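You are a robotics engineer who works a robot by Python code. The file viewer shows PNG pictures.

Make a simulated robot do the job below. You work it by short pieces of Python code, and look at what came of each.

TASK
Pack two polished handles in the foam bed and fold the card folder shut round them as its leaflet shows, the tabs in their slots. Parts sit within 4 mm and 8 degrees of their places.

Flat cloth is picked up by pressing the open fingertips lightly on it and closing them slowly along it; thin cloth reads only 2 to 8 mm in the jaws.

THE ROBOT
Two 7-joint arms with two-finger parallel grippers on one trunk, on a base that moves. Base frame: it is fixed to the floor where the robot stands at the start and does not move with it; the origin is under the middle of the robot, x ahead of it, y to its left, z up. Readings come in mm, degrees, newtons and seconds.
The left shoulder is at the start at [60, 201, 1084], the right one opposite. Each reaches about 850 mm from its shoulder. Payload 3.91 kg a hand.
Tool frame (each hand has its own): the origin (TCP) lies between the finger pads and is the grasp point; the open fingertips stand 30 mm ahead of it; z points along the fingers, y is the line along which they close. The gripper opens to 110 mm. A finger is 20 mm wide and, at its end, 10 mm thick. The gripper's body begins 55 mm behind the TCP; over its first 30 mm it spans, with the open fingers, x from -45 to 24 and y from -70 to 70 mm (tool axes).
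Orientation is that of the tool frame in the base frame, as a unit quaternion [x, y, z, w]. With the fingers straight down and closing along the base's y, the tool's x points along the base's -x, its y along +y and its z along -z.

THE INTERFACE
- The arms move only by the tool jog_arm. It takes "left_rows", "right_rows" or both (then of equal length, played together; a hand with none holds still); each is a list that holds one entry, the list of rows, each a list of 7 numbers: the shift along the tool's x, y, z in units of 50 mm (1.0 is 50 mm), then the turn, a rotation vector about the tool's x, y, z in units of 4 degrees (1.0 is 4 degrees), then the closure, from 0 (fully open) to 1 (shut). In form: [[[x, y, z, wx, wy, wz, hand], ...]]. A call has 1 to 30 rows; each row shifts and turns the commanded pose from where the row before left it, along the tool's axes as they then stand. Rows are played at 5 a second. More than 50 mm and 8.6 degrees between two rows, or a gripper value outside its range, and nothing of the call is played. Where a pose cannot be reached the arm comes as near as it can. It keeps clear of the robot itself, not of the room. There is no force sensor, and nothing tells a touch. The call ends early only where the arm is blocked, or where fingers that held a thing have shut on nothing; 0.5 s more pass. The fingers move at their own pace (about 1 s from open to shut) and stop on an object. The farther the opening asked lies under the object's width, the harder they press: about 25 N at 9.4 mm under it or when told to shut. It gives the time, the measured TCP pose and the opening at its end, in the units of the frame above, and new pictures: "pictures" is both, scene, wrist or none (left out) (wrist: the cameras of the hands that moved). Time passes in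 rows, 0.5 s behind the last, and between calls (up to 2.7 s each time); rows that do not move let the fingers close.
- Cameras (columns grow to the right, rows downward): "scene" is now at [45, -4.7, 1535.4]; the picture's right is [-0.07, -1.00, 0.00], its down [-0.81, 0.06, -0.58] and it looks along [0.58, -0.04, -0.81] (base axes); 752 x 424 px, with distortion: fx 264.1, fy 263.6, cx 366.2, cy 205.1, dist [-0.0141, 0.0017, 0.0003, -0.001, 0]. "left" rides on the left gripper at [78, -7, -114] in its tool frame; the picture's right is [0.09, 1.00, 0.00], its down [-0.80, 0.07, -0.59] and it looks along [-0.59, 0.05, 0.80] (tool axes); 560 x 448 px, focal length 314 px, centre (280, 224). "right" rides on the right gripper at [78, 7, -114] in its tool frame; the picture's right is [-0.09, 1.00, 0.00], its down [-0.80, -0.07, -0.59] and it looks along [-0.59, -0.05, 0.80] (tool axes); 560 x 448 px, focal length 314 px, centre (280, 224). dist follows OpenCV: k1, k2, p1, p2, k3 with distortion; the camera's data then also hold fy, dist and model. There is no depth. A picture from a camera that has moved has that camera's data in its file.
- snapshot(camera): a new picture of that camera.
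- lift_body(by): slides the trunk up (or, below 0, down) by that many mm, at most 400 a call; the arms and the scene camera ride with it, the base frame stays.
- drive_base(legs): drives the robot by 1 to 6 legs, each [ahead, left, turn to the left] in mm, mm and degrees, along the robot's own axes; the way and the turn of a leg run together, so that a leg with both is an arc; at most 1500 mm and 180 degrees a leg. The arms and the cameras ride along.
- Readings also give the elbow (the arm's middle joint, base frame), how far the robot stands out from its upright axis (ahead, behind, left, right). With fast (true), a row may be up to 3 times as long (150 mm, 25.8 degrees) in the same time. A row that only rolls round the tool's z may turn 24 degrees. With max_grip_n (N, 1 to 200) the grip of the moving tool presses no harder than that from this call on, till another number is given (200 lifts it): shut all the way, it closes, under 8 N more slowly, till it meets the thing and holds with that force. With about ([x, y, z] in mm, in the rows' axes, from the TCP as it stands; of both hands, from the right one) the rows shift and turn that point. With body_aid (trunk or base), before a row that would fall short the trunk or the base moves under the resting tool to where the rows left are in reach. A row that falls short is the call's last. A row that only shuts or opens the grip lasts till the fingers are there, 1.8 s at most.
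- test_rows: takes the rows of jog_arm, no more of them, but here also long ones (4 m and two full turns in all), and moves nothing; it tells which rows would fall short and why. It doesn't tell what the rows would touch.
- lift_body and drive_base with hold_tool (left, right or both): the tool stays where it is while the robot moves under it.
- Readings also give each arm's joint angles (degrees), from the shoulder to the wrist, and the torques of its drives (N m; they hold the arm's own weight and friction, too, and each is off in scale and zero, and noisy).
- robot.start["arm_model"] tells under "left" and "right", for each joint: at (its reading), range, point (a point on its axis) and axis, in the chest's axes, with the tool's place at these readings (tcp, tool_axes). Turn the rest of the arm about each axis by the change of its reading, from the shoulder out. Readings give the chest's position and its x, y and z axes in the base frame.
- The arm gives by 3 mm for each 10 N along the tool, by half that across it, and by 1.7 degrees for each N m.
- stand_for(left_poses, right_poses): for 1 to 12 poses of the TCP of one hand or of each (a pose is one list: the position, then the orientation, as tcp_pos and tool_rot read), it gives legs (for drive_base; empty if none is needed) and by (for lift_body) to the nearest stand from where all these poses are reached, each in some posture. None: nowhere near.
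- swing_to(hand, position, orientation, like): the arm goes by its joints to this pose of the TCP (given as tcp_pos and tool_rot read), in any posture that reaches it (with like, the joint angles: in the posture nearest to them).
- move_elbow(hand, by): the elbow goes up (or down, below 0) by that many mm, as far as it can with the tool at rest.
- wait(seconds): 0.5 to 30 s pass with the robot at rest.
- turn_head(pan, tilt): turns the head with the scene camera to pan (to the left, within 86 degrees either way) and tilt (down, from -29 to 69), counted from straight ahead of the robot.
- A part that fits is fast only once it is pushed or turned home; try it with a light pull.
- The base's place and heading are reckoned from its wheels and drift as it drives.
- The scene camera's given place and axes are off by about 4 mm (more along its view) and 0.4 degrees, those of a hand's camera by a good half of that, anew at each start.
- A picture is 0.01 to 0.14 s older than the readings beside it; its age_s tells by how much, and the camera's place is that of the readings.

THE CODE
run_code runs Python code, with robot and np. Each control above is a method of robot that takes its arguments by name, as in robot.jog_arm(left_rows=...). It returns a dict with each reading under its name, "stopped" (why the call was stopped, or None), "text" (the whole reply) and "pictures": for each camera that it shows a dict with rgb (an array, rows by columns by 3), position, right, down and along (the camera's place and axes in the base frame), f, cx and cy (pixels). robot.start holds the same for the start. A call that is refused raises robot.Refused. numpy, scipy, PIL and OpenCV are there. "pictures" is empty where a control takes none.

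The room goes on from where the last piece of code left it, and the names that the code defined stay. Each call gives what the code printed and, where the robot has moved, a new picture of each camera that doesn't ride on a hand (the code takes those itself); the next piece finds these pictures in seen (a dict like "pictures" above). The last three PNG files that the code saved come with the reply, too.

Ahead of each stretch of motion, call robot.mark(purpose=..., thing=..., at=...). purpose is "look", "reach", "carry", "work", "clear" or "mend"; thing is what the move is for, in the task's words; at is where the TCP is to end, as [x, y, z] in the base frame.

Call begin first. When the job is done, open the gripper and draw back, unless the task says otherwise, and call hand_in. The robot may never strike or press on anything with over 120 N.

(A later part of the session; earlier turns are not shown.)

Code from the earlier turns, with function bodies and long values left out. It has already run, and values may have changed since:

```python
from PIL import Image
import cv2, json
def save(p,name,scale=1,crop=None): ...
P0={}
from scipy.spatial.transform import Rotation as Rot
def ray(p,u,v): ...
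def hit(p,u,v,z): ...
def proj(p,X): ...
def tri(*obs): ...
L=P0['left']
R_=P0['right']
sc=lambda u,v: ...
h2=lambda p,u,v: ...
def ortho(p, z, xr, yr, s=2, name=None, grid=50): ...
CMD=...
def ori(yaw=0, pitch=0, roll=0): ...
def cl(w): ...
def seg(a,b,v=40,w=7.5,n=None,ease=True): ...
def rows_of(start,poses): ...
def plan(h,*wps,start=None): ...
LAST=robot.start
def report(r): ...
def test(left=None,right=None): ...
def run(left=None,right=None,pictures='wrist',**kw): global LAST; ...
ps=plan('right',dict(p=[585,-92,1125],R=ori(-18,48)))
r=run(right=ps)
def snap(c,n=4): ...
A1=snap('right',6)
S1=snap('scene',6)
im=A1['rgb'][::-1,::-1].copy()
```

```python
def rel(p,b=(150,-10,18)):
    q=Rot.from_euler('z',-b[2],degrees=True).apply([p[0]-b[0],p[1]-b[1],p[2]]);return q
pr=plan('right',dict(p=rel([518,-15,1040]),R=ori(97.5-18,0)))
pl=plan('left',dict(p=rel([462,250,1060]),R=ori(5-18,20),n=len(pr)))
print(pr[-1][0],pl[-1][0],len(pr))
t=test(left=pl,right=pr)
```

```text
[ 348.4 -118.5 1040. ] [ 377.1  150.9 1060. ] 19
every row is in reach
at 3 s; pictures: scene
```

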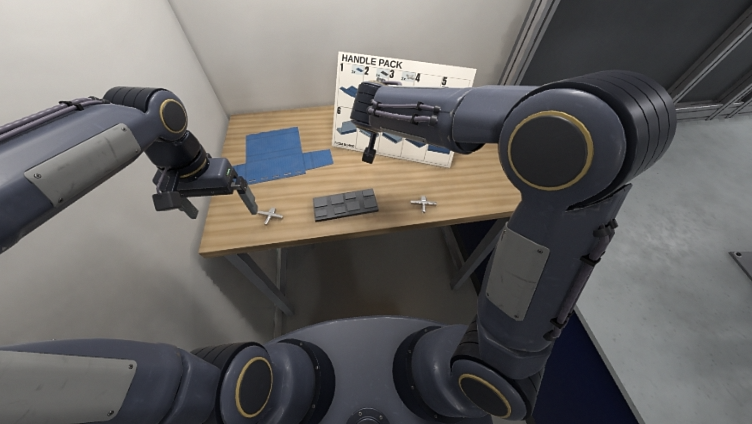

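```python
AM=robot.start['arm_model']
def fk(h,q,rd=None):
    rd=rd or LAST
    m=AM[h];R=np.eye(3);t=np.zeros(3);pts=[];axs=[]
    for i in range(7):
        a=np.array(m['axis'][i]);p=np.array(m['point'][i])
        pts.append(R@p+t);axs.append(R@a)
        Ri=Rot.from_rotvec(a/np.linalg.norm(a)*np.radians(q[i]-m['at'][i])).as_matrix()
        t=R@(p-Ri@p)+t;R=R@Ri
    C=np.array(rd['chest axes']).T;c=np.array(rd['chest position'])
    return C@(R@np.array(m['tcp'])+t)+c,Rot.from_matrix(C@R@np.array(m['tool_axes']).T),np.array(pts)@C.T+c,np.array(axs)@C.T
def sim(h,poses,rd=None,q=None,show=True):
    rd=rd or LAST
    q=np.array(rd[h+'_joint angles'] if q is None else q,float);out=[]
    for p,R,g in poses:
        for it in range(30):
            P,Q,pts,axs=fk(h,q,rd)
            e=np.r_[(np.array(p)-P)/1000,(R*Q.inv()).as_rotvec()]
            J=np.r_[np.cross(axs,(P-pts)/1000).T,axs.T]
            q+=np.degrees(J.T@np.linalg.solve(J@J.T+1e-5*np.eye(6),e))*.4
        out.append((q.copy(),pts[3].copy(),pts[5].copy()))
    if show:
        print(h,'q end',q,'elbow',out[-1][1],'wrist',out[-1][2],'min wall gap elbow',round(min(445+(e[0]-400)*.0875-e[1]-67 for _,e,_ in out)))
    return out
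o=sim('right',ps,robot.start)
o=sim('right',pr);o=sim('left',pl)
```

```text
right q end [-42.3  32.5 -19.   92.9 -63.1  42.7  81.9] elbow [ 194.3 -185.1 1393.6] wrist [ 440.1  -44.9 1262.1] min wall gap elbow 545
right q end [-16.1  14.3  10.  117.  -23.7  60.3 -39.6] elbow [ 140.5 -292.4 1399.5] wrist [ 348.5 -118.5 1245. ] min wall gap elbow 553
left q end [-10.3   3.   10.  124.7 -31.8  42.9  25.5] elbow [  77.7  313.8 1402.1] wrist [ 308.7  166.7 1252.6] min wall gap elbow 32
at 3 s; pictures: none, as the robot has not moved
```

```python
robot.mark(purpose='reach',thing='foam bed',at=[518,-15,1040])
r=run(left=pl,right=pr)
B1={c:snap(c,3) for c in ['left','right','scene']}
print(r['left_elbow'],r['stands out'])
def up(p): return p['rgb'][::-1,::-1].copy()
save(up(B1['left']),'l.png',2.5,(0,150,560,448));save(up(B1['right']),'r.png',2.5,(0,150,560,448))
```

```text
t 7.8 stopped None
left [ 374.6  150.1 1061.2] err [-2.5 -0.8  1.2] rot [ 0.3 -0.1 -0.1] w 110.0 q [-10.7, 2.6, 10.3, 125.3, -32.2, 43.0, 26.4]
right [ 347.4 -120.8 1039.6] err [-1.  -2.3 -0.4] rot [ 0.1  0.1 -0.1] w 110.1 q [-16.6, 13.7, 9.2, 117.4, -23.2, 60.1, -40.1]
[75.3, 317.2, 1400.6] [418.0, 287.0, 385.0, 364.0]
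at 8 s; pictures: scene, l.png, r.png
```

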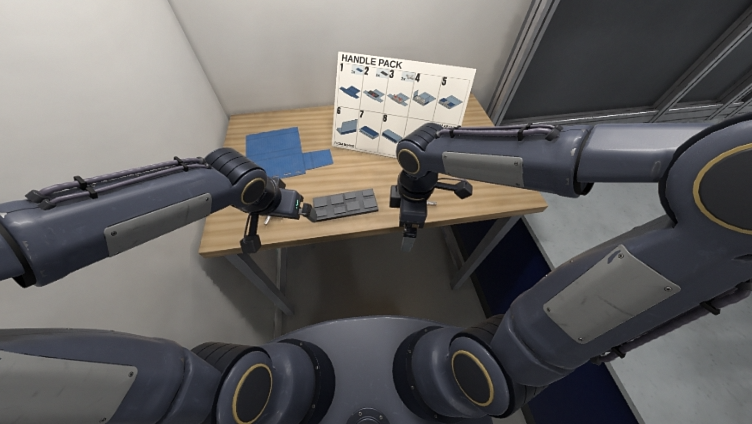

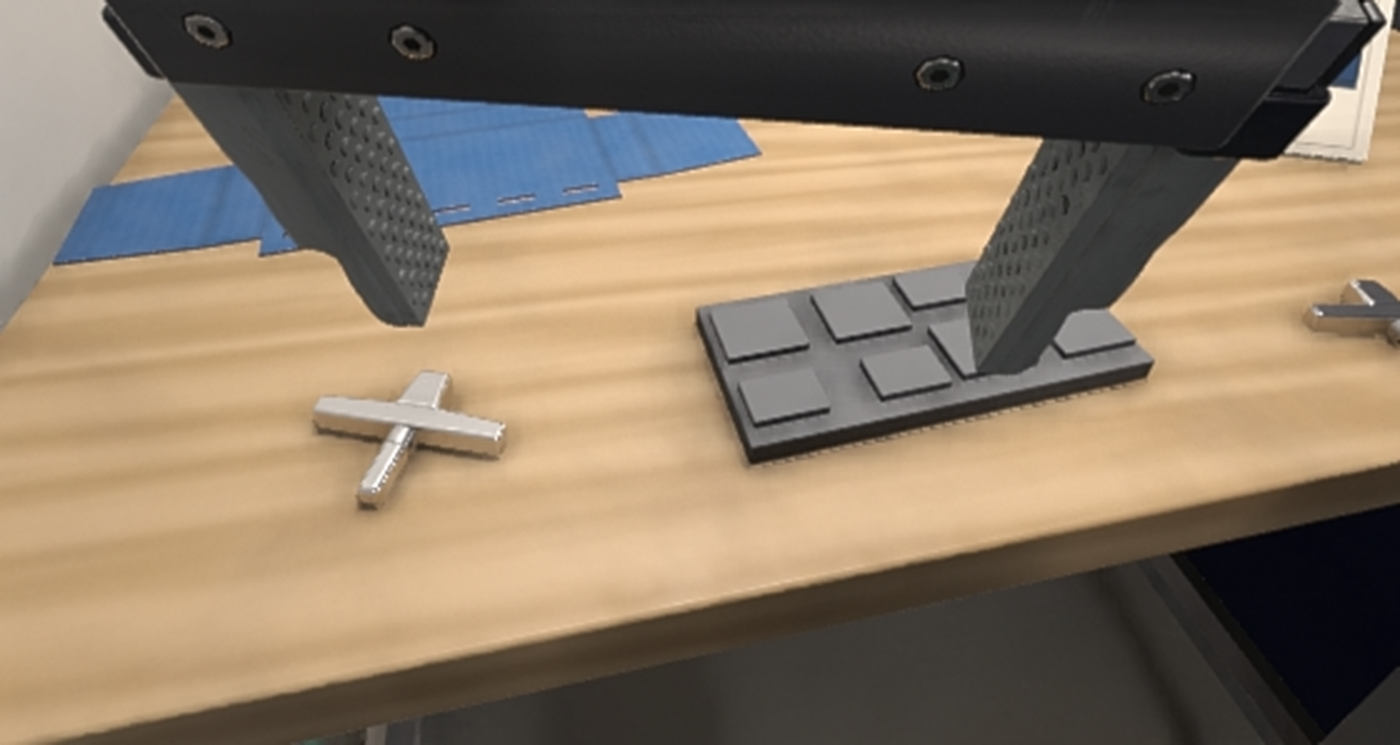

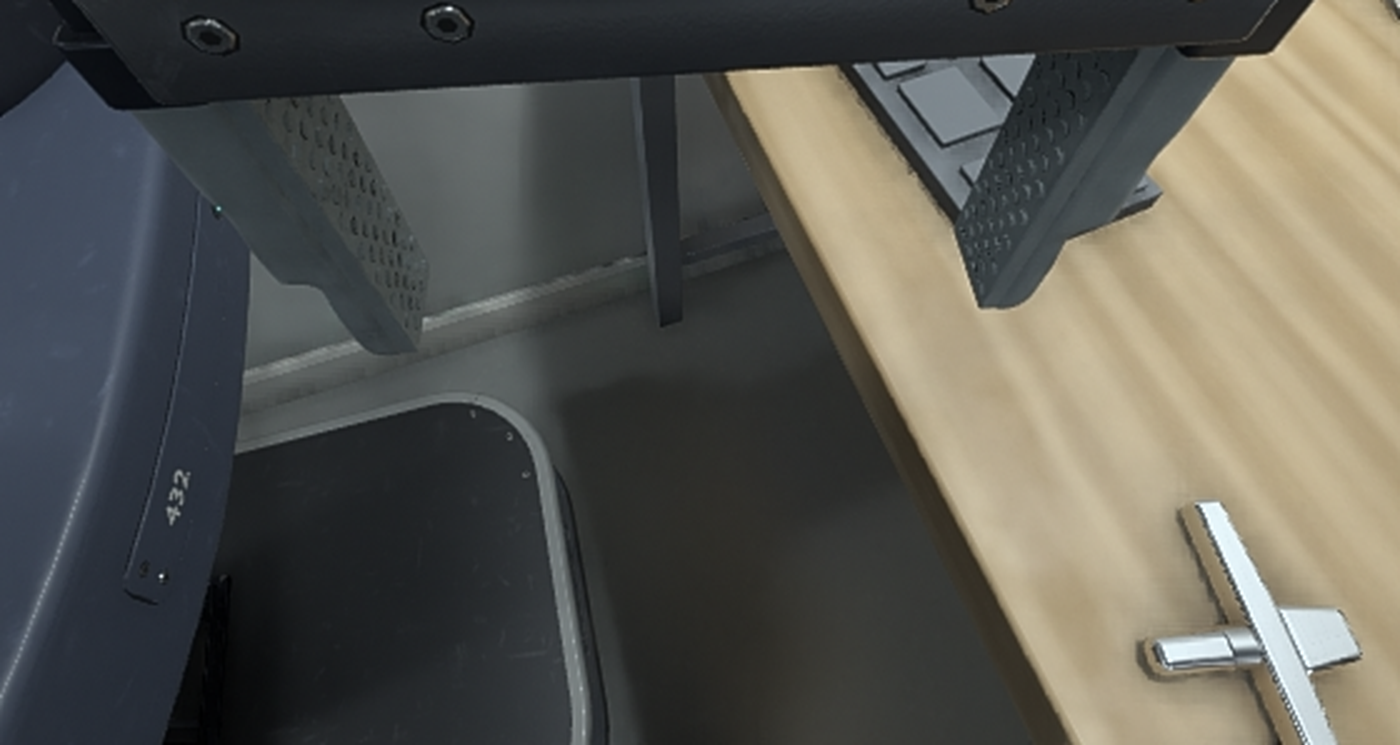

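```python
def U(p,u,v,s=2.5,x0=0,y0=150):  # pixel in an upright, cropped, scaled picture -> raw pixel
    return (p,559-(x0+(u+.5)/s-.5),447-(y0+(v+.5)/s-.5))
def C(p,u,v,s,x0,y0): return (p,x0+(u+.5)/s-.5,y0+(v+.5)/s-.5)
bl,br=B1['left'],B1['right']
print('foam near right top',tri(U(bl,1152,360),U(br,958,212)))
print('folder front right',tri(U(bl,621,196),C(S1,755,572,9,222,110)))
print('flap front right',tri(U(bl,761,154),C(S1,1002,482,9,222,110)))
print('foam near left bottom',tri(U(bl,750,463),C(S1,840,1008,9,222,110),h2(R_,890,277)))
print('foam near left top',tri(U(bl,748,447),C(S1,838,990,9,222,110),h2(R_,895,283)))
print('handle',tri(U(bl,1311,307),U(br,1220,503)))
for z in [950,900,850,800]: print(z,hit(*U(br,250,250),z),hit(*U(br,215,560),z),hit(S1,380,315,z))
for z in [880,885,890,895]:
    a=hit(*U(bl,40,741),z);b=hit(*U(bl,1395,455),z);c=hit(*U(br,725,75),z);d=hit(*U(br,1070,740),z)
    print(z,a,b,c,d)
save(up(bl),'l.png',10,(10,205,190,290))
```

```text
foam near right top (array([466.2, -58.2, 904.6]), [1.297648115637998, 1.297648115637923])
folder front right (array([659.5, 153.3, 872.8]), [3.918792744298552, 3.918792744298548])
flap front right (array([692.9,  60.4, 877.8]), [5.08999635134809, 5.089996351348058])
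foam near left bottom (array([456.7, 113.7, 882.5]), [3.7838763551265733, 3.9130592948794813, 0.18427295756521506])
foam near left top (array([458.7, 114. , 889.5]), [3.52180828130434, 4.187386312499834, 0.7083135412635365])
handle (array([ 504.5, -175.4,  887.5]), [1.8321509968113352, 1.8321509968112777])
950 [227.8 -37.2 950. ] [ 224.9 -126.6  950. ] [176.  -43.2 950. ]
900 [203.8   1.6 900. ] [ 200.2 -109.6  900. ] [187.1 -46.6 900. ]
850 [179.7  40.5 850. ] [175.4 -92.6 850. ] [198.2 -49.9 850. ]
800 [155.6  79.3 800. ] [150.6 -75.7 800. ] [209.4 -53.2 800. ]
880 [387.8 332.2 880. ] [ 424.9 -148.1  880. ] [410.   59.6 880. ] [ 428.9 -218.3  880. ]
885 [385.4 329.1 885. ] [ 421.8 -142.   885. ] [408.4  55.  885. ] [ 427.  -217.9  885. ]
890 [383.  325.9 890. ] [ 418.7 -135.9  890. ] [406.9  50.3 890. ] [ 425.2 -217.5  890. ]
895 [380.6 322.7 895. ] [ 415.6 -129.9  895. ] [405.4  45.7 895. ] [ 423.3 -217.   895. ]
at 8 s; pictures: l.png
```

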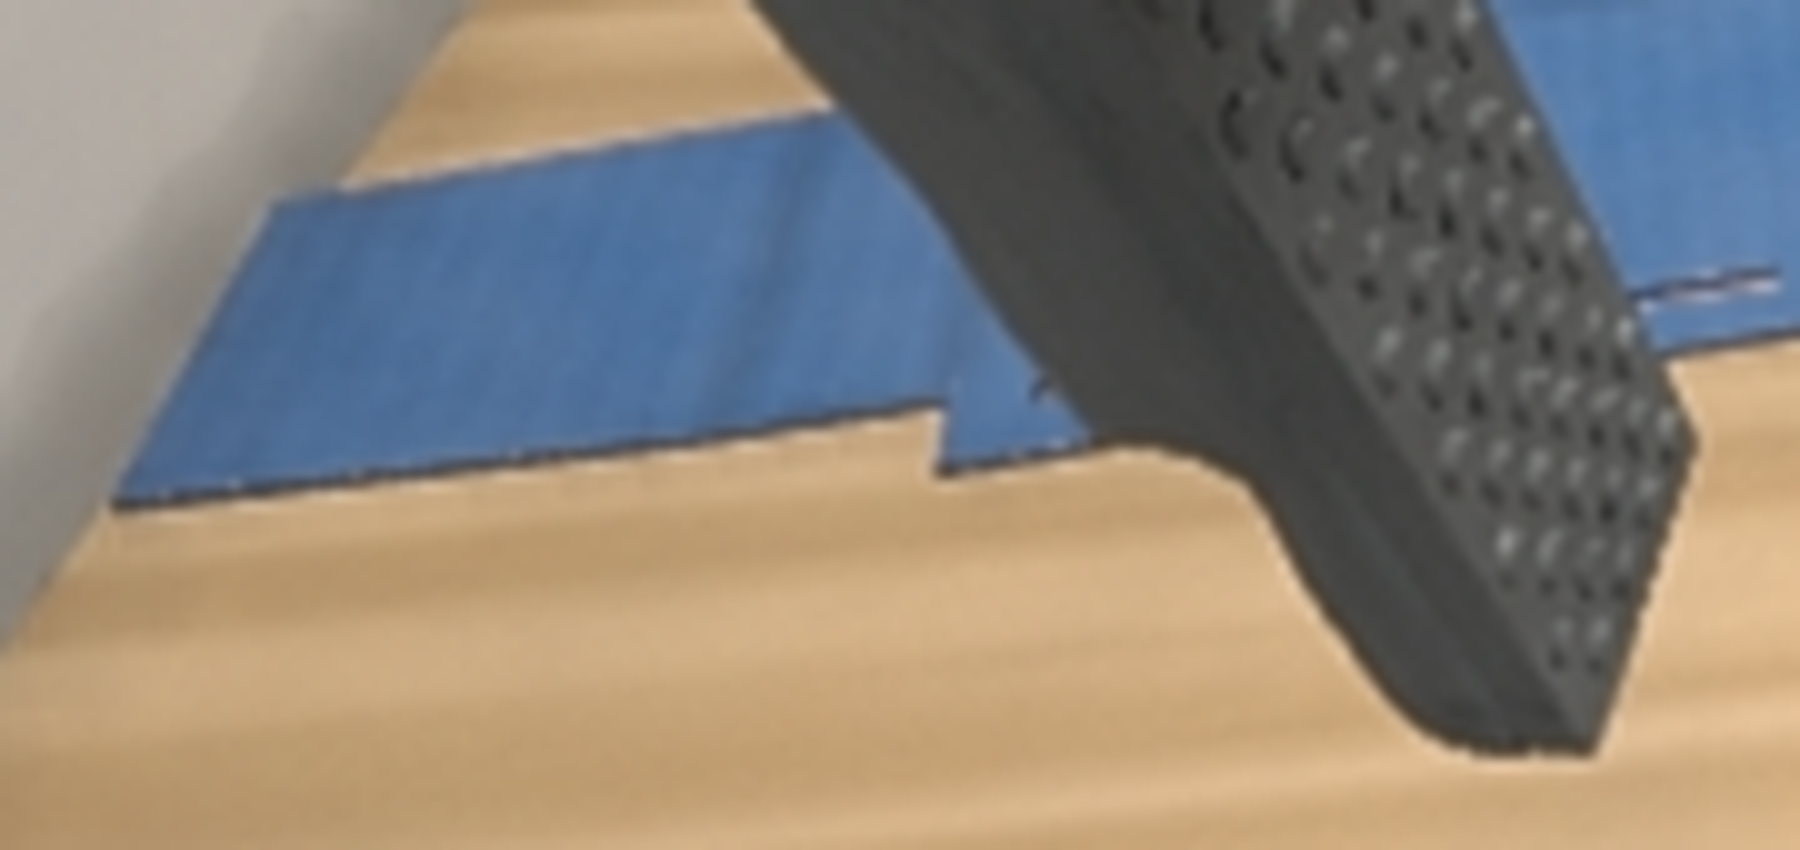

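```python
robot.mark(purpose='reach',thing='foam bed',at=[518,-15,1040])
r0=LAST
r=robot.drive_base(legs=[[146.6,-33.3,18]]);LAST=r
print(r['text'])
def base_T(rd):
    x,y,h=rd['robot x, y, heading'];return np.array([x,y,0.]),Rot.from_euler('z',h,degrees=True)
a,Ra=base_T(r0);b,Rb=base_T(r)
for h in CMD:
    CMD[h][0]=b+(Rb*Ra.inv()).apply(CMD[h][0]-a);CMD[h][1]=Rb*Ra.inv()*CMD[h][1]
report(r)
B2={c:snap(c,4) for c in ['left','right','scene']}
save(up(B2['left']),'l.png',3,(0,150,560,448));save(up(B2['right']),'r.png',3,(0,150,560,448))
```

```text
time: 9.5
left_tcp_pos: [461.6, 247.4, 1059.5]
left_tool_rot: [-0.041, 0.984, 0.01, 0.175]
left_width: 110.0
left_joint angles: [-10.7, 2.6, 10.3, 125.2, -32.2, 43.0, 26.4]
left_joint torques: [-2.53, -4.62, 2.36, -5.26, -0.05, -0.23, 0.02]
left_elbow: [127.3, 309.7, 1402.6]
right_tcp_pos: [517.7, -17.3, 1040.2]
right_tool_rot: [0.751, -0.661, -0.002, -0.001]
right_width: 110.1
right_joint angles: [-16.6, 13.7, 9.2, 117.3, -23.2, 60.2, -40.1]
right_joint torques: [-3.19, -7.59, 1.88, -4.69, 0.09, 0.01, 0.06]
right_elbow: [372.2, -245.3, 1398.1]
trunk travel left (down, up): [-528.0, 62.0]
robot x, y, heading: [150.2, -10.2, 18.0]
stands out: [419.0, 287.0, 385.0, 364.0]
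chest position: [151.2, -8.8, 1083.4]
chest axes: [[0.9515, 0.3078, -0.0015], [-0.3078, 0.9515, -0.0001], [0.0014, 0.0006, 1.0]]
head pan, tilt: [-4.1, 54.5]
t 9.5 stopped None
left [ 461.6  247.4 1059.5] err [-0.5 -3.8 -0.5] rot [ 0.3 -0.2 -0.2] w 110.0 q [-10.7, 2.6, 10.3, 125.2, -32.2, 43.0, 26.4]
right [ 517.7  -17.3 1040.2] err [-0.4 -3.5  0.2] rot [ 0.2  0.1 -0.2] w 110.1 q [-16.6, 13.7, 9.2, 117.3, -23.2, 60.2, -40.1]
at 10 s; pictures: scene, l.png, r.png
```

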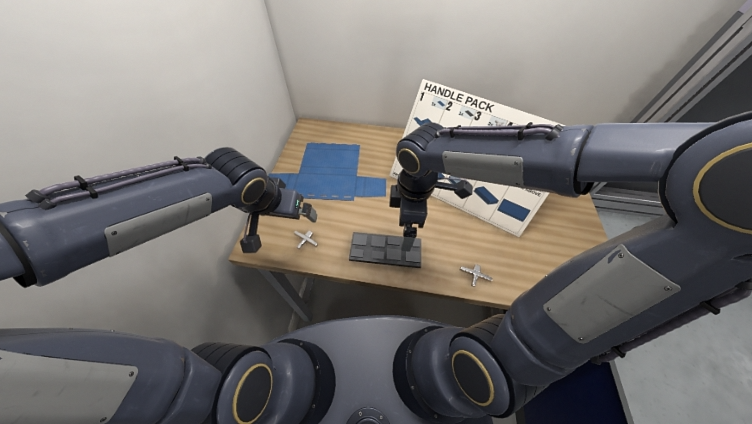

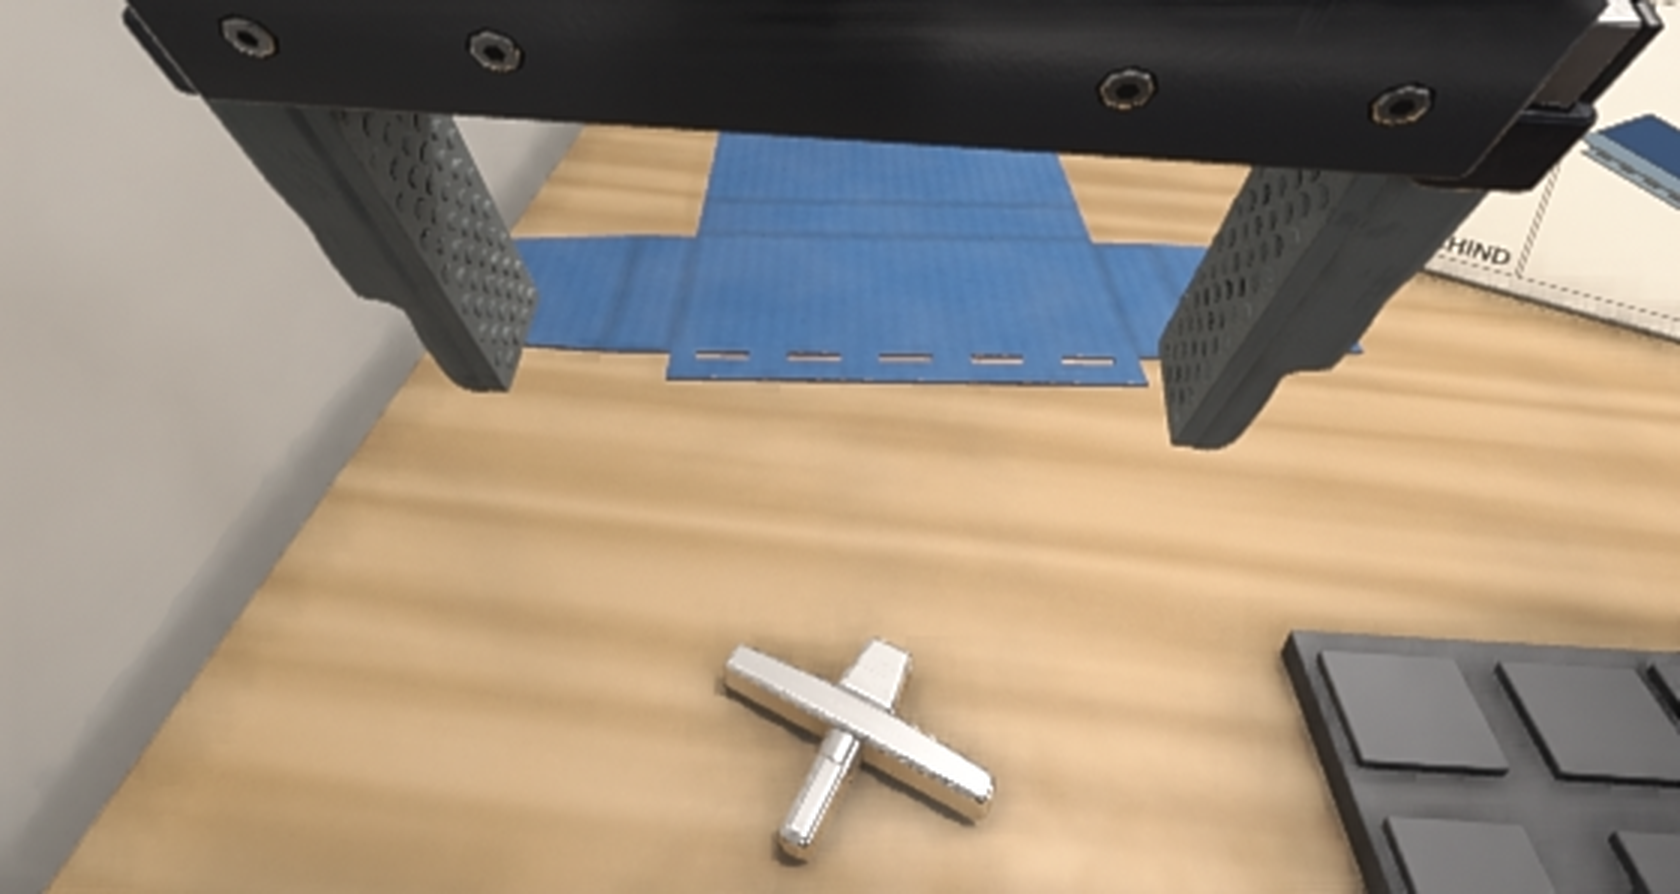

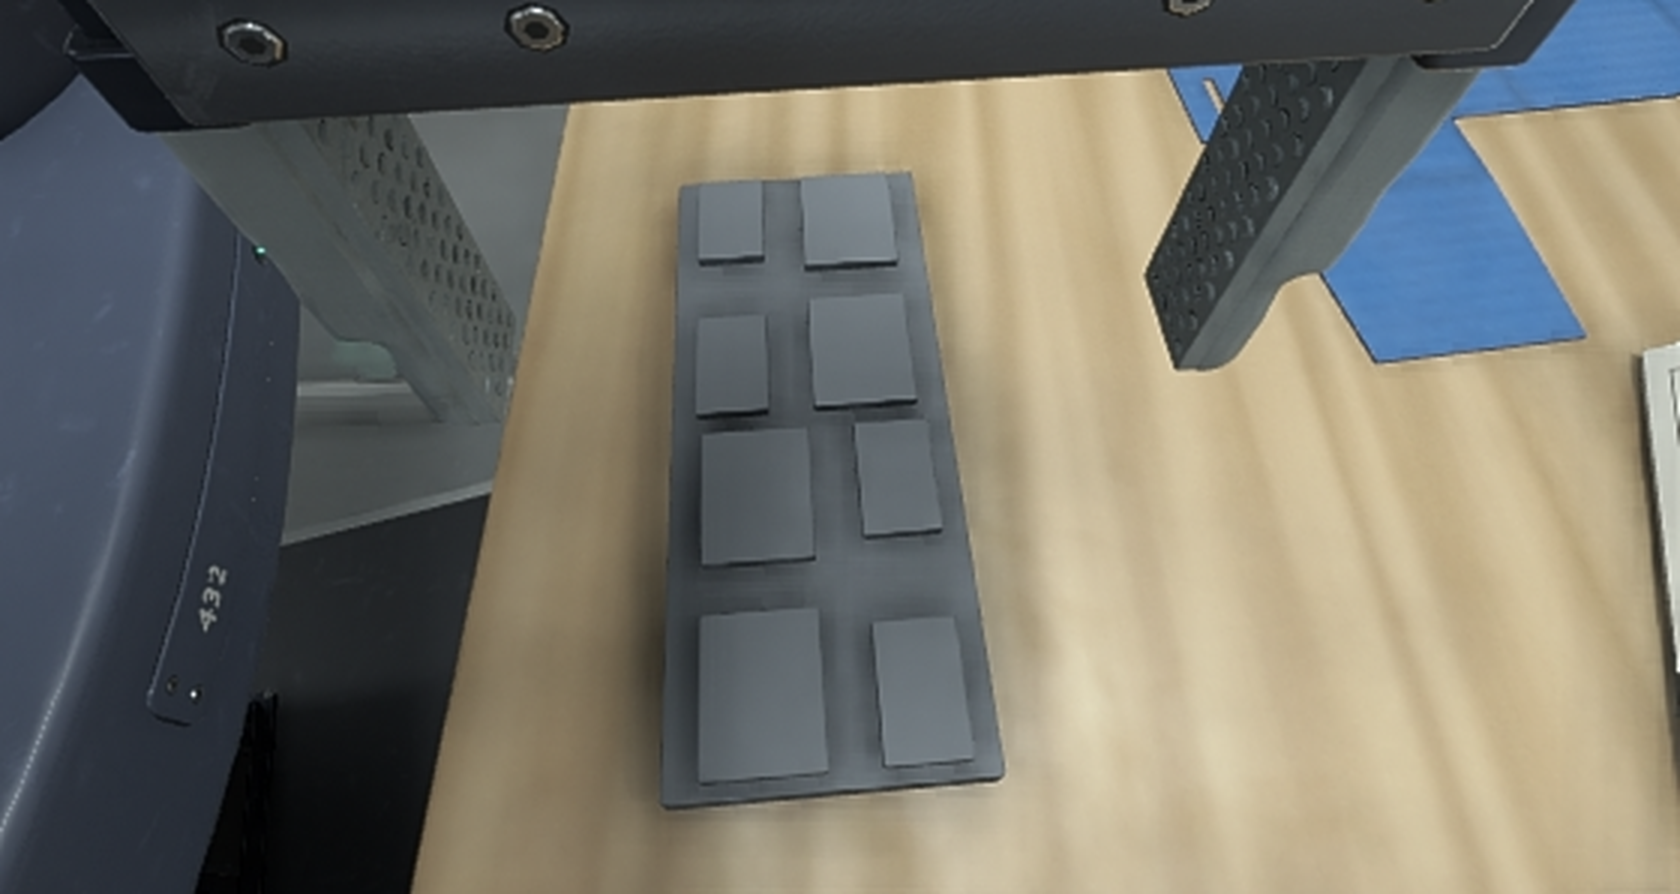

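```python
l2,r2,s2=B2['left'],B2['right'],B2['scene']
U3=lambda p,u,v:U(p,u,v,3)
pairs={'foam far-left top':((1292,632),(912,172)),
'blockA far-left':((1321,651),(887,176)),
'blockA far-right':((1452,656),(898,260)),
'blockA near-right':((1507,769),(805,264)),
'blockA near-left':((1366,762),(802,179)),
'blockB far-left':((1502,662),(903,293)),
'blockB near-left':((1563,774),(809,297)),
'blockC far-left':((1389,817),(760,181)),
'flap front':((1363,350),(1378,362)),
'notch back':((1092,242),(1455,118))}
for k,(a,b) in pairs.items(): print(k,tri(U3(l2,*a),U3(r2,*b)))
for h,p in (('left',l2),('right',r2)):
    P=np.array(LAST[h+'_tcp_pos']);R=Rot.from_quat(LAST[h+'_tool_rot'])
    print(h,R.inv().apply(p['position']-P),[np.round(R.inv().apply(p[k])*1000) for k in ['right','down','along']])
    pts=P+R.apply([[10,55,30],[-10,55,30],[10,-55,30],[-10,-55,30]])
    uv=proj(p,pts);print(np.c_[(559-uv[:,0]+.5)*3-.5,(447-uv[:,1]-150+.5)*3-.5])
ortho(l2,886,(420,820),(20,460),3.5,'a.png');ortho(r2,894,(440,800),(-100,220),4,'b.png')
```

```text
foam far-left top (array([537.7, 122.1, 889.6]), [1.3949697999391035, 1.3949697999392265])
blockA far-left (array([529.2, 116.9, 893.8]), [0.7398258185768606, 0.7398258185768143])
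blockA far-right (array([533.3,  80.8, 894.7]), [0.38691732806007373, 0.38691732806032836])
blockA near-right (array([502.7,  78.2, 894.5]), [0.4532703527552588, 0.45327035275510813])
blockA near-left (array([498.8, 113.8, 894.3]), [1.2054994375168062, 1.2054994375168013])
blockB far-left (array([534.5,  67.6, 894.9]), [0.9284334886189435, 0.9284334886188579])
blockB near-left (array([504.2,  64.9, 894.9]), [1.0313821733154107, 1.0313821733153077])
blockC far-left (array([484.8, 112.2, 895.1]), [0.5290374890913478, 0.5290374890913434])
flap front (array([688.9,  56.8, 879.3]), [0.7606409613624593, 0.7606409613625489])
notch back (array([751.2, 166.1, 878.2]), [1.4841058506023301, 1.484105850602051])
left [  77.3   -5.6 -114.1] [array([ 89., 996.,  -0.]), array([-802.,   72., -594.]), array([-591.,   53.,  805.])]
[[ 515.6  381.8]
 [ 547.8  282. ]
 [1178.4  436.5]
 [1164.2  329.3]]
right [  76.7    6.2 -112.8] [array([-88., 996.,  -2.]), array([-802.,  -72., -593.]), array([-591.,  -51.,  805.])]
[[ 501.   435.6]
 [ 515.1  327.6]
 [1169.2  380.2]
 [1136.3  279.6]]
at 10 s; pictures: a.png, b.png
```

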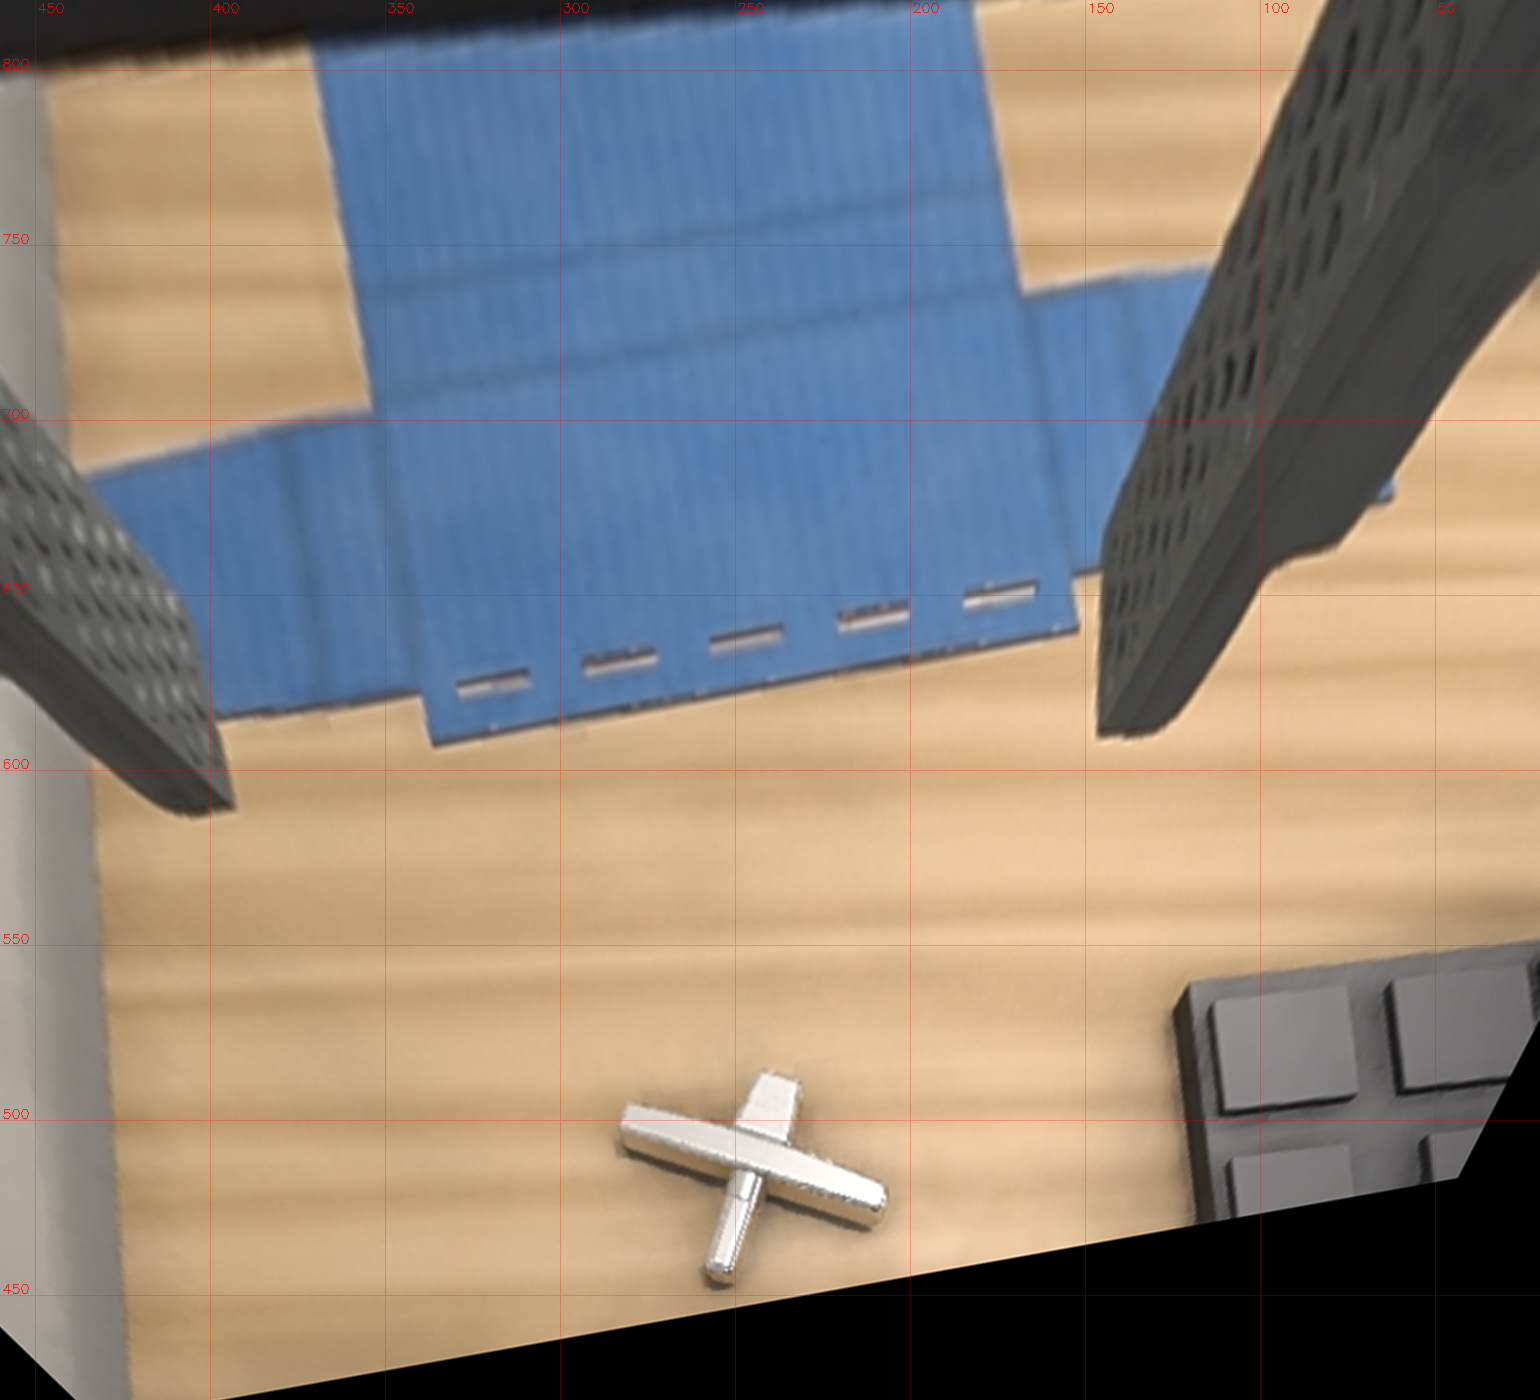

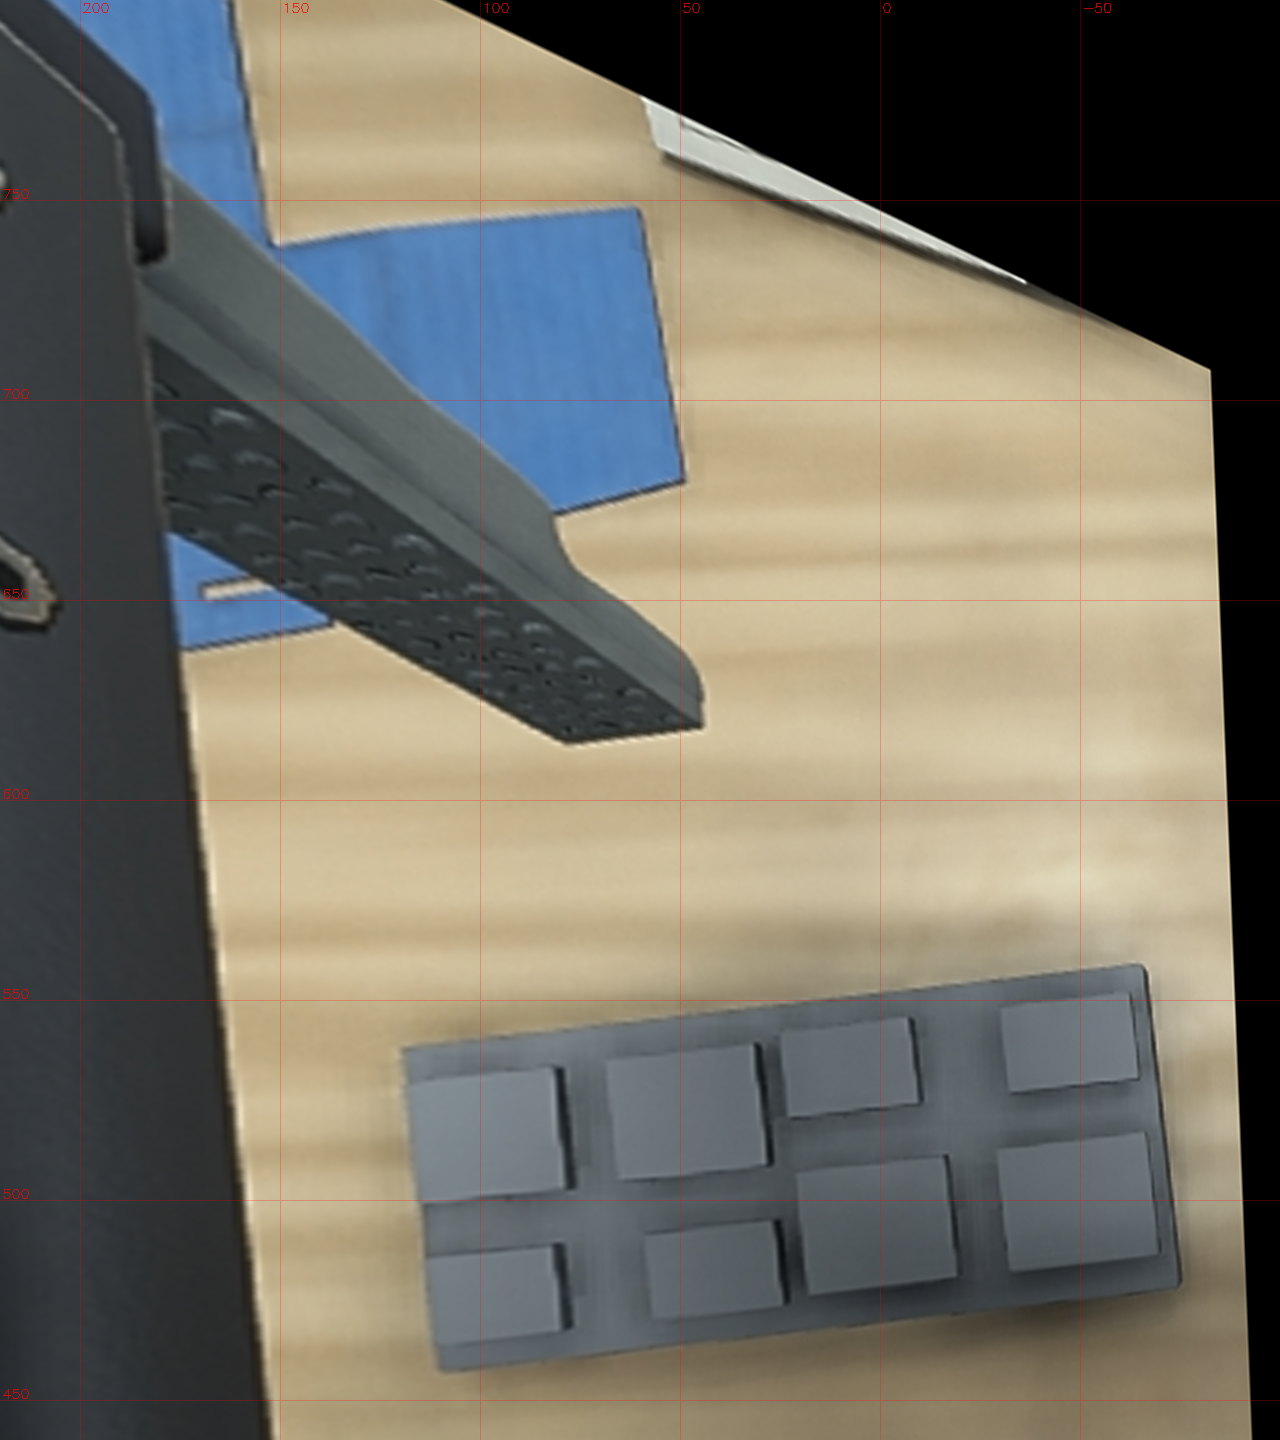

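```python
def patches(items,name,half=12,s=14,cols=4):
    # items: (pic,u,v) raw pixels; shown raw (not turned); cross at the given point
    tiles=[]
    for p,u,v in items:
        M=np.array([[s,0,half*s-u*s],[0,s,half*s-v*s]],float)
        t=cv2.warpAffine(p['rgb'],M,(2*half*s,2*half*s),flags=cv2.INTER_CUBIC)
        c=half*s
        cv2.circle(t,(c,c),2,(255,0,0),-1)
        for k in range(-half,half+1,2):
            cv2.line(t,(c+k*s,0),(c+k*s,6 if k else 14),(255,0,0),1);cv2.line(t,(0,c+k*s),(6 if k else 14,c+k*s),(255,0,0),1)
        tiles.append(t)
    while len(tiles)%cols: tiles.append(np.zeros_like(tiles[0]))
    Image.fromarray(np.vstack([np.hstack(tiles[i:i+cols]) for i in range(0,len(tiles),cols)])).save(name)
FT={'left':[U3(L,509,390),U3(L,538,293),U3(L,1172,444),U3(L,1159,345)],'right':[U3(R_,499,421),U3(R_,515,320),U3(R_,1177,368),U3(R_,1144,274)]}
FT['right'][0]=(A1,)+FT['right'][0][1:];FT['right'][1]=(A1,)+FT['right'][1][1:]
patches(FT['left']+FT['right'],'a.png',10,20)
for pp,rd in ((P0,robot.start),(B1,r0),(B2,LAST)):
  for h in ['left','right']:
    P=np.array(rd[h+'_tcp_pos']);R=Rot.from_quat(rd[h+'_tool_rot'])
    F=fk(h,rd[h+'_joint angles'],rd)
    print(h,R.inv().apply(pp[h]['position']-P),F[1].inv().apply(pp[h]['position']-F[0]),F[0]-P)
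```

```text
left [  78.4   -6.5 -112.2] [  76.3   -5.4 -112.2] [-2.1 -1.2  0.1]
right [  78.     5.9 -113.7] [  77.     7.9 -112.9] [-1.1 -2.   0.7]
left [  78.2   -7.6 -112.8] [  76.9   -5.8 -113.3] [-1.3 -1.6 -0.6]
right [  77.7    7.2 -114.8] [  77.4    5.7 -114.1] [-1.3  0.3  1. ]
left [  77.3   -5.6 -114.1] [  76.2   -6.1 -112.5] [-1.6  0.3  1.2]
right [  76.7    6.2 -112.8] [  77.4    5.1 -112.4] [-1.1  0.6  0.4]
at 10 s; pictures: a.png
```

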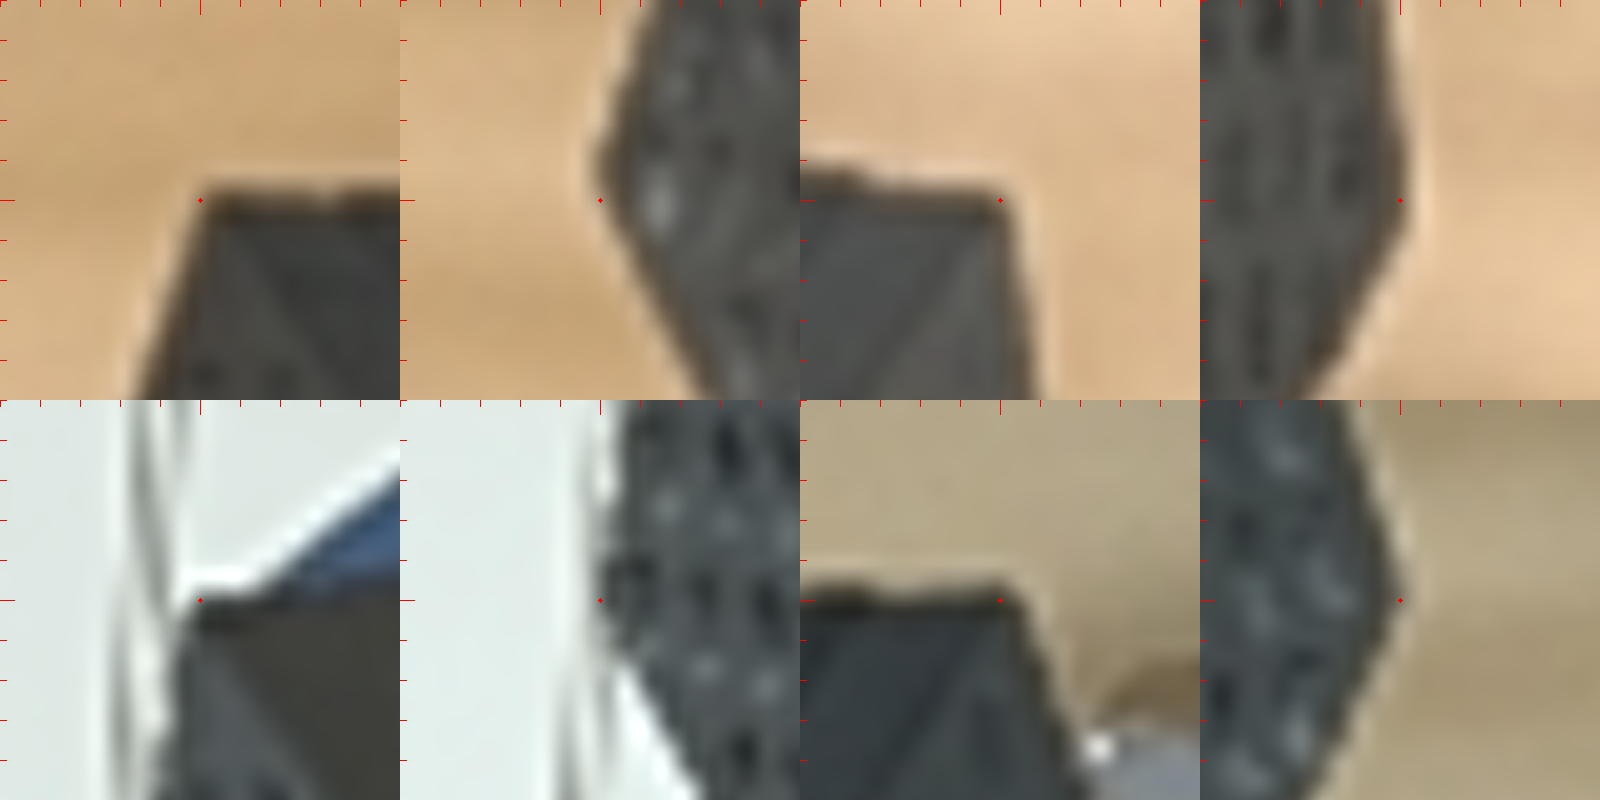

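```python
from scipy.optimize import least_squares
NOM={}
for h,s in (('left',-1),('right',1)):
    A=np.array([[-s*.0885,.9961,0],[-.8018,-s*.0712,-.5933],[-.591,-s*.0525,.805]]).T
    u_,_,vt=np.linalg.svd(A);NOM[h]=(np.array([77.8,s*6.8,-113.6]),u_@vt)
adj={'left':[(0.2,-.7),(-.5,-1),(.2,-.5),(.7,.8)],'right':[(-.4,-.3),(-.2,1.2),(.5,-.8),(.2,0)]}
TIP=np.array([[10,55,30],[-10,55,30],[10,-55,30],[-10,-55,30]],float)
CAL={}
def tproj(h,x,X):
    c=(X-NOM[h][0]-x[:3])@(Rot.from_rotvec(np.radians(x[3:])).as_matrix()@NOM[h][1])
    return c[:,:2]/c[:,2:]*314.5+[279.5,223.5]
for h in NOM:
    ob=np.array([f[1:] for f in FT[h]])+adj[h]
    w=np.array([[.4,.4],[.4,1],[.4,.4],[.4,1]])
    f=lambda x:np.r_[((tproj(h,x,TIP)-ob)/w).ravel(),x[:3]/2.2,x[3:]/.22]
    s=least_squares(f,np.zeros(6));CAL[h]=s.x;print(h,np.round(s.x,2).tolist(),(tproj(h,s.x,TIP)-ob).ravel())
def tool_of(p,h):
    A=np.array([p['right'],p['down'],p['along']]).T
    R=Rot.from_matrix(A@NOM[h][1].T);return np.array(p['position'])-R.apply(NOM[h][0]),R
def fix(p,h):
    p=p.get('raw',p)
    P,R=tool_of(p,h);x=CAL[h]
    A=R.as_matrix()@Rot.from_rotvec(np.radians(x[3:])).as_matrix()@NOM[h][1]
    q=dict(p);q.update(position=P+R.apply(NOM[h][0]+x[:3]),right=A[:,0],down=A[:,1],along=A[:,2],cx=279.5,cy=223.5,raw=p,tcp=P,R=R);return q
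l2,r2=fix(B2['left'],'left'),fix(B2['right'],'right')
for k,(a,b) in pairs.items(): print(k,tri(U3(l2,*a),U3(r2,*b)))
print(l2['tcp'],r2['tcp'],CMD['left'][0],CMD['right'][0])
print(tool_of(P0['left'],'left')[0],tool_of(P0['right'],'right')[0],tool_of(A1,'right')[0],tool_of(B1['left'],'left')[0],tool_of(B1['right'],'right')[0])
```

```text
left [-1.67, -0.0, -1.13, -0.02, -0.09, 0.1] [ 0.2 -0.2 -0.3  1.3  0.1 -0.2 -0.1  1.4]
right [-0.09, -0.03, 3.46, 0.08, 0.02, -0.22] [-0.2 -0.2  0.   0.6 -0.1 -0.1  0.3  1.4]
foam far-left top (array([538.3, 121.3, 889.9]), [0.7001755142078881, 0.7001755142080923])
blockA far-left (array([529.8, 116.1, 894.1]), [1.2869442072249613, 1.2869442072249584])
blockA far-right (array([533.9,  80. , 895.3]), [1.4469214744968069, 1.4469214744965377])
blockA near-right (array([503.5,  77.2, 894.9]), [1.1656497559092136, 1.1656497559091772])
blockA near-left (array([499.7, 112.8, 894.4]), [0.6231499339907248, 0.623149933990539])
blockB far-left (array([535. ,  66.8, 895.6]), [0.8325422758911922, 0.8325422758914215])
blockB near-left (array([505.1,  63.9, 895.4]), [0.5110521244552803, 0.5110521244552529])
blockC far-left (array([485.7, 111.2, 895. ]), [1.1958109512215362, 1.1958109512215709])
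flap front (array([687.9,  56.9, 881. ]), [1.5786046509692562, 1.5786046509693292])
notch back (array([749.6, 166.1, 879.9]), [1.3284404736185795, 1.328440473618425])
[ 461.8  248.7 1060.2] [ 518.   -16.2 1039.4] [ 462.1  251.2 1060. ] [ 518.1  -13.8 1040. ]
[ 362.3  261.1 1119. ] [ 365.8  -90.5 1159. ] [ 584.3  -95.4 1125.8] [ 374.6  149.4 1060.7] [ 346.8 -120.3 1041. ]
at 10 s; pictures: none, as the robot has not moved
```

```python
def F2W(F,u,v,z):
    c,s=np.cos(np.radians(F[2])),np.sin(np.radians(F[2]))
    u,v,z=np.broadcast_arrays(np.array(u,float),np.array(v,float),np.array(z,float))
    return np.stack([F[0]+c*u-s*v,F[1]+s*u+c*v,z],-1)
def W2F(F,X):
    c,s=np.cos(np.radians(F[2])),np.sin(np.radians(F[2]));X=np.array(X,float)
    dx,dy=X[...,0]-F[0],X[...,1]-F[1];return np.stack([c*dx+s*dy,-s*dx+c*dy,X[...,2]],-1)
def orthoF(p,F,z,ur,vr,s=6,name=None,grid=10):
    us=ur[1]-np.arange(int((ur[1]-ur[0])*s))/s; vs=vr[1]-np.arange(int((vr[1]-vr[0])*s))/s
    VV,UU=np.meshgrid(vs,us)
    X=F2W(F,UU,VV,z).reshape(-1,3)
    if 'dist' in p: uv=proj(p,X)
    else:
        c=(X-p['position'])@np.array([p['right'],p['down'],p['along']]).T;uv=c[:,:2]/np.maximum(c[:,2:],1)*p['f']+[p['cx'],p['cy']]
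    uv=uv.reshape(len(us),len(vs),2).astype(np.float32)
    im=cv2.remap(p['rgb'],uv[...,0],uv[...,1],cv2.INTER_CUBIC)
    if grid:
        ov=im.copy()
        for x in range(int(np.ceil(ur[0]/grid))*grid,int(ur[1]),grid):
            r=int(round((ur[1]-x)*s));cv2.line(ov,(0,r),(im.shape[1],r),(255,0,0) if x%50 else (255,255,0),1)
            for I in (im,ov): cv2.putText(I,str(x),(2,r-2),0,.4,(255,0,0),1)
        for y in range(int(np.ceil(vr[0]/grid))*grid,int(vr[1]),grid):
            c=int(round((vr[1]-y)*s));cv2.line(ov,(c,0),(c,im.shape[0]),(255,0,0) if y%50 else (255,255,0),1)
            for I in (im,ov): cv2.putText(I,str(y),(c+2,12),0,.4,(255,0,0),1)
        im=cv2.addWeighted(im,.75,ov,.25,0)
    if name: Image.fromarray(im).save(name)
    return im
fc=np.array([hit(*U3(r2,*q),890) for q in [(680,186),(912,172),(1004,775),(663,805)]]);print(fc,fc.mean(0))
d=(fc[0]+fc[1]-fc[2]-fc[3])/2;print(np.linalg.norm(d),np.degrees(np.arctan2(-d[0],d[1])),np.linalg.norm(fc[0]-fc[1]),np.linalg.norm(fc[2]-fc[3]))
FO=[*fc.mean(0)[:2],np.degrees(np.arctan2(-d[0],d[1]))]
bc=np.array([hit(*U3(l2,*q),880) for q in [(667,377),(1148,383),(1092,242),(696,238)]]);print(bc)
d=(bc[0]+bc[3]-bc[1]-bc[2])/2;print(np.linalg.norm(d),np.degrees(np.arctan2(-d[0],d[1])))
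FD=[688,252,10.4]
a=orthoF(r2,FO,895,(-50,50),(-105,105),7)
b=orthoF(r2,FO,890,(-50,50),(-105,105),7)
Image.fromarray(np.vstack([a,b])).save('a.png')
orthoF(l2,FD,880,(-70,90),(-130,130),6,'b.png');orthoF(r2,FD,880,(-70,90),(-205,-30),6,'c.png')
```

```text
[[456.  111.  890. ]
 [537.7 120.7 890. ]
 [559.  -64.8 890. ]
 [478.7 -74.3 890. ]] [507.9  23.2 890. ]
186.68029510058318 6.761784619390288 82.21617843001125 80.83954816811212
[[618.9 340.6 880. ]
 [652.7 149.4 880. ]
 [751.7 166.3 880. ]
 [716.  357.8 880. ]]
194.4318987047391 10.288422537375695
at 10 s; pictures: a.png, b.png, c.png
```

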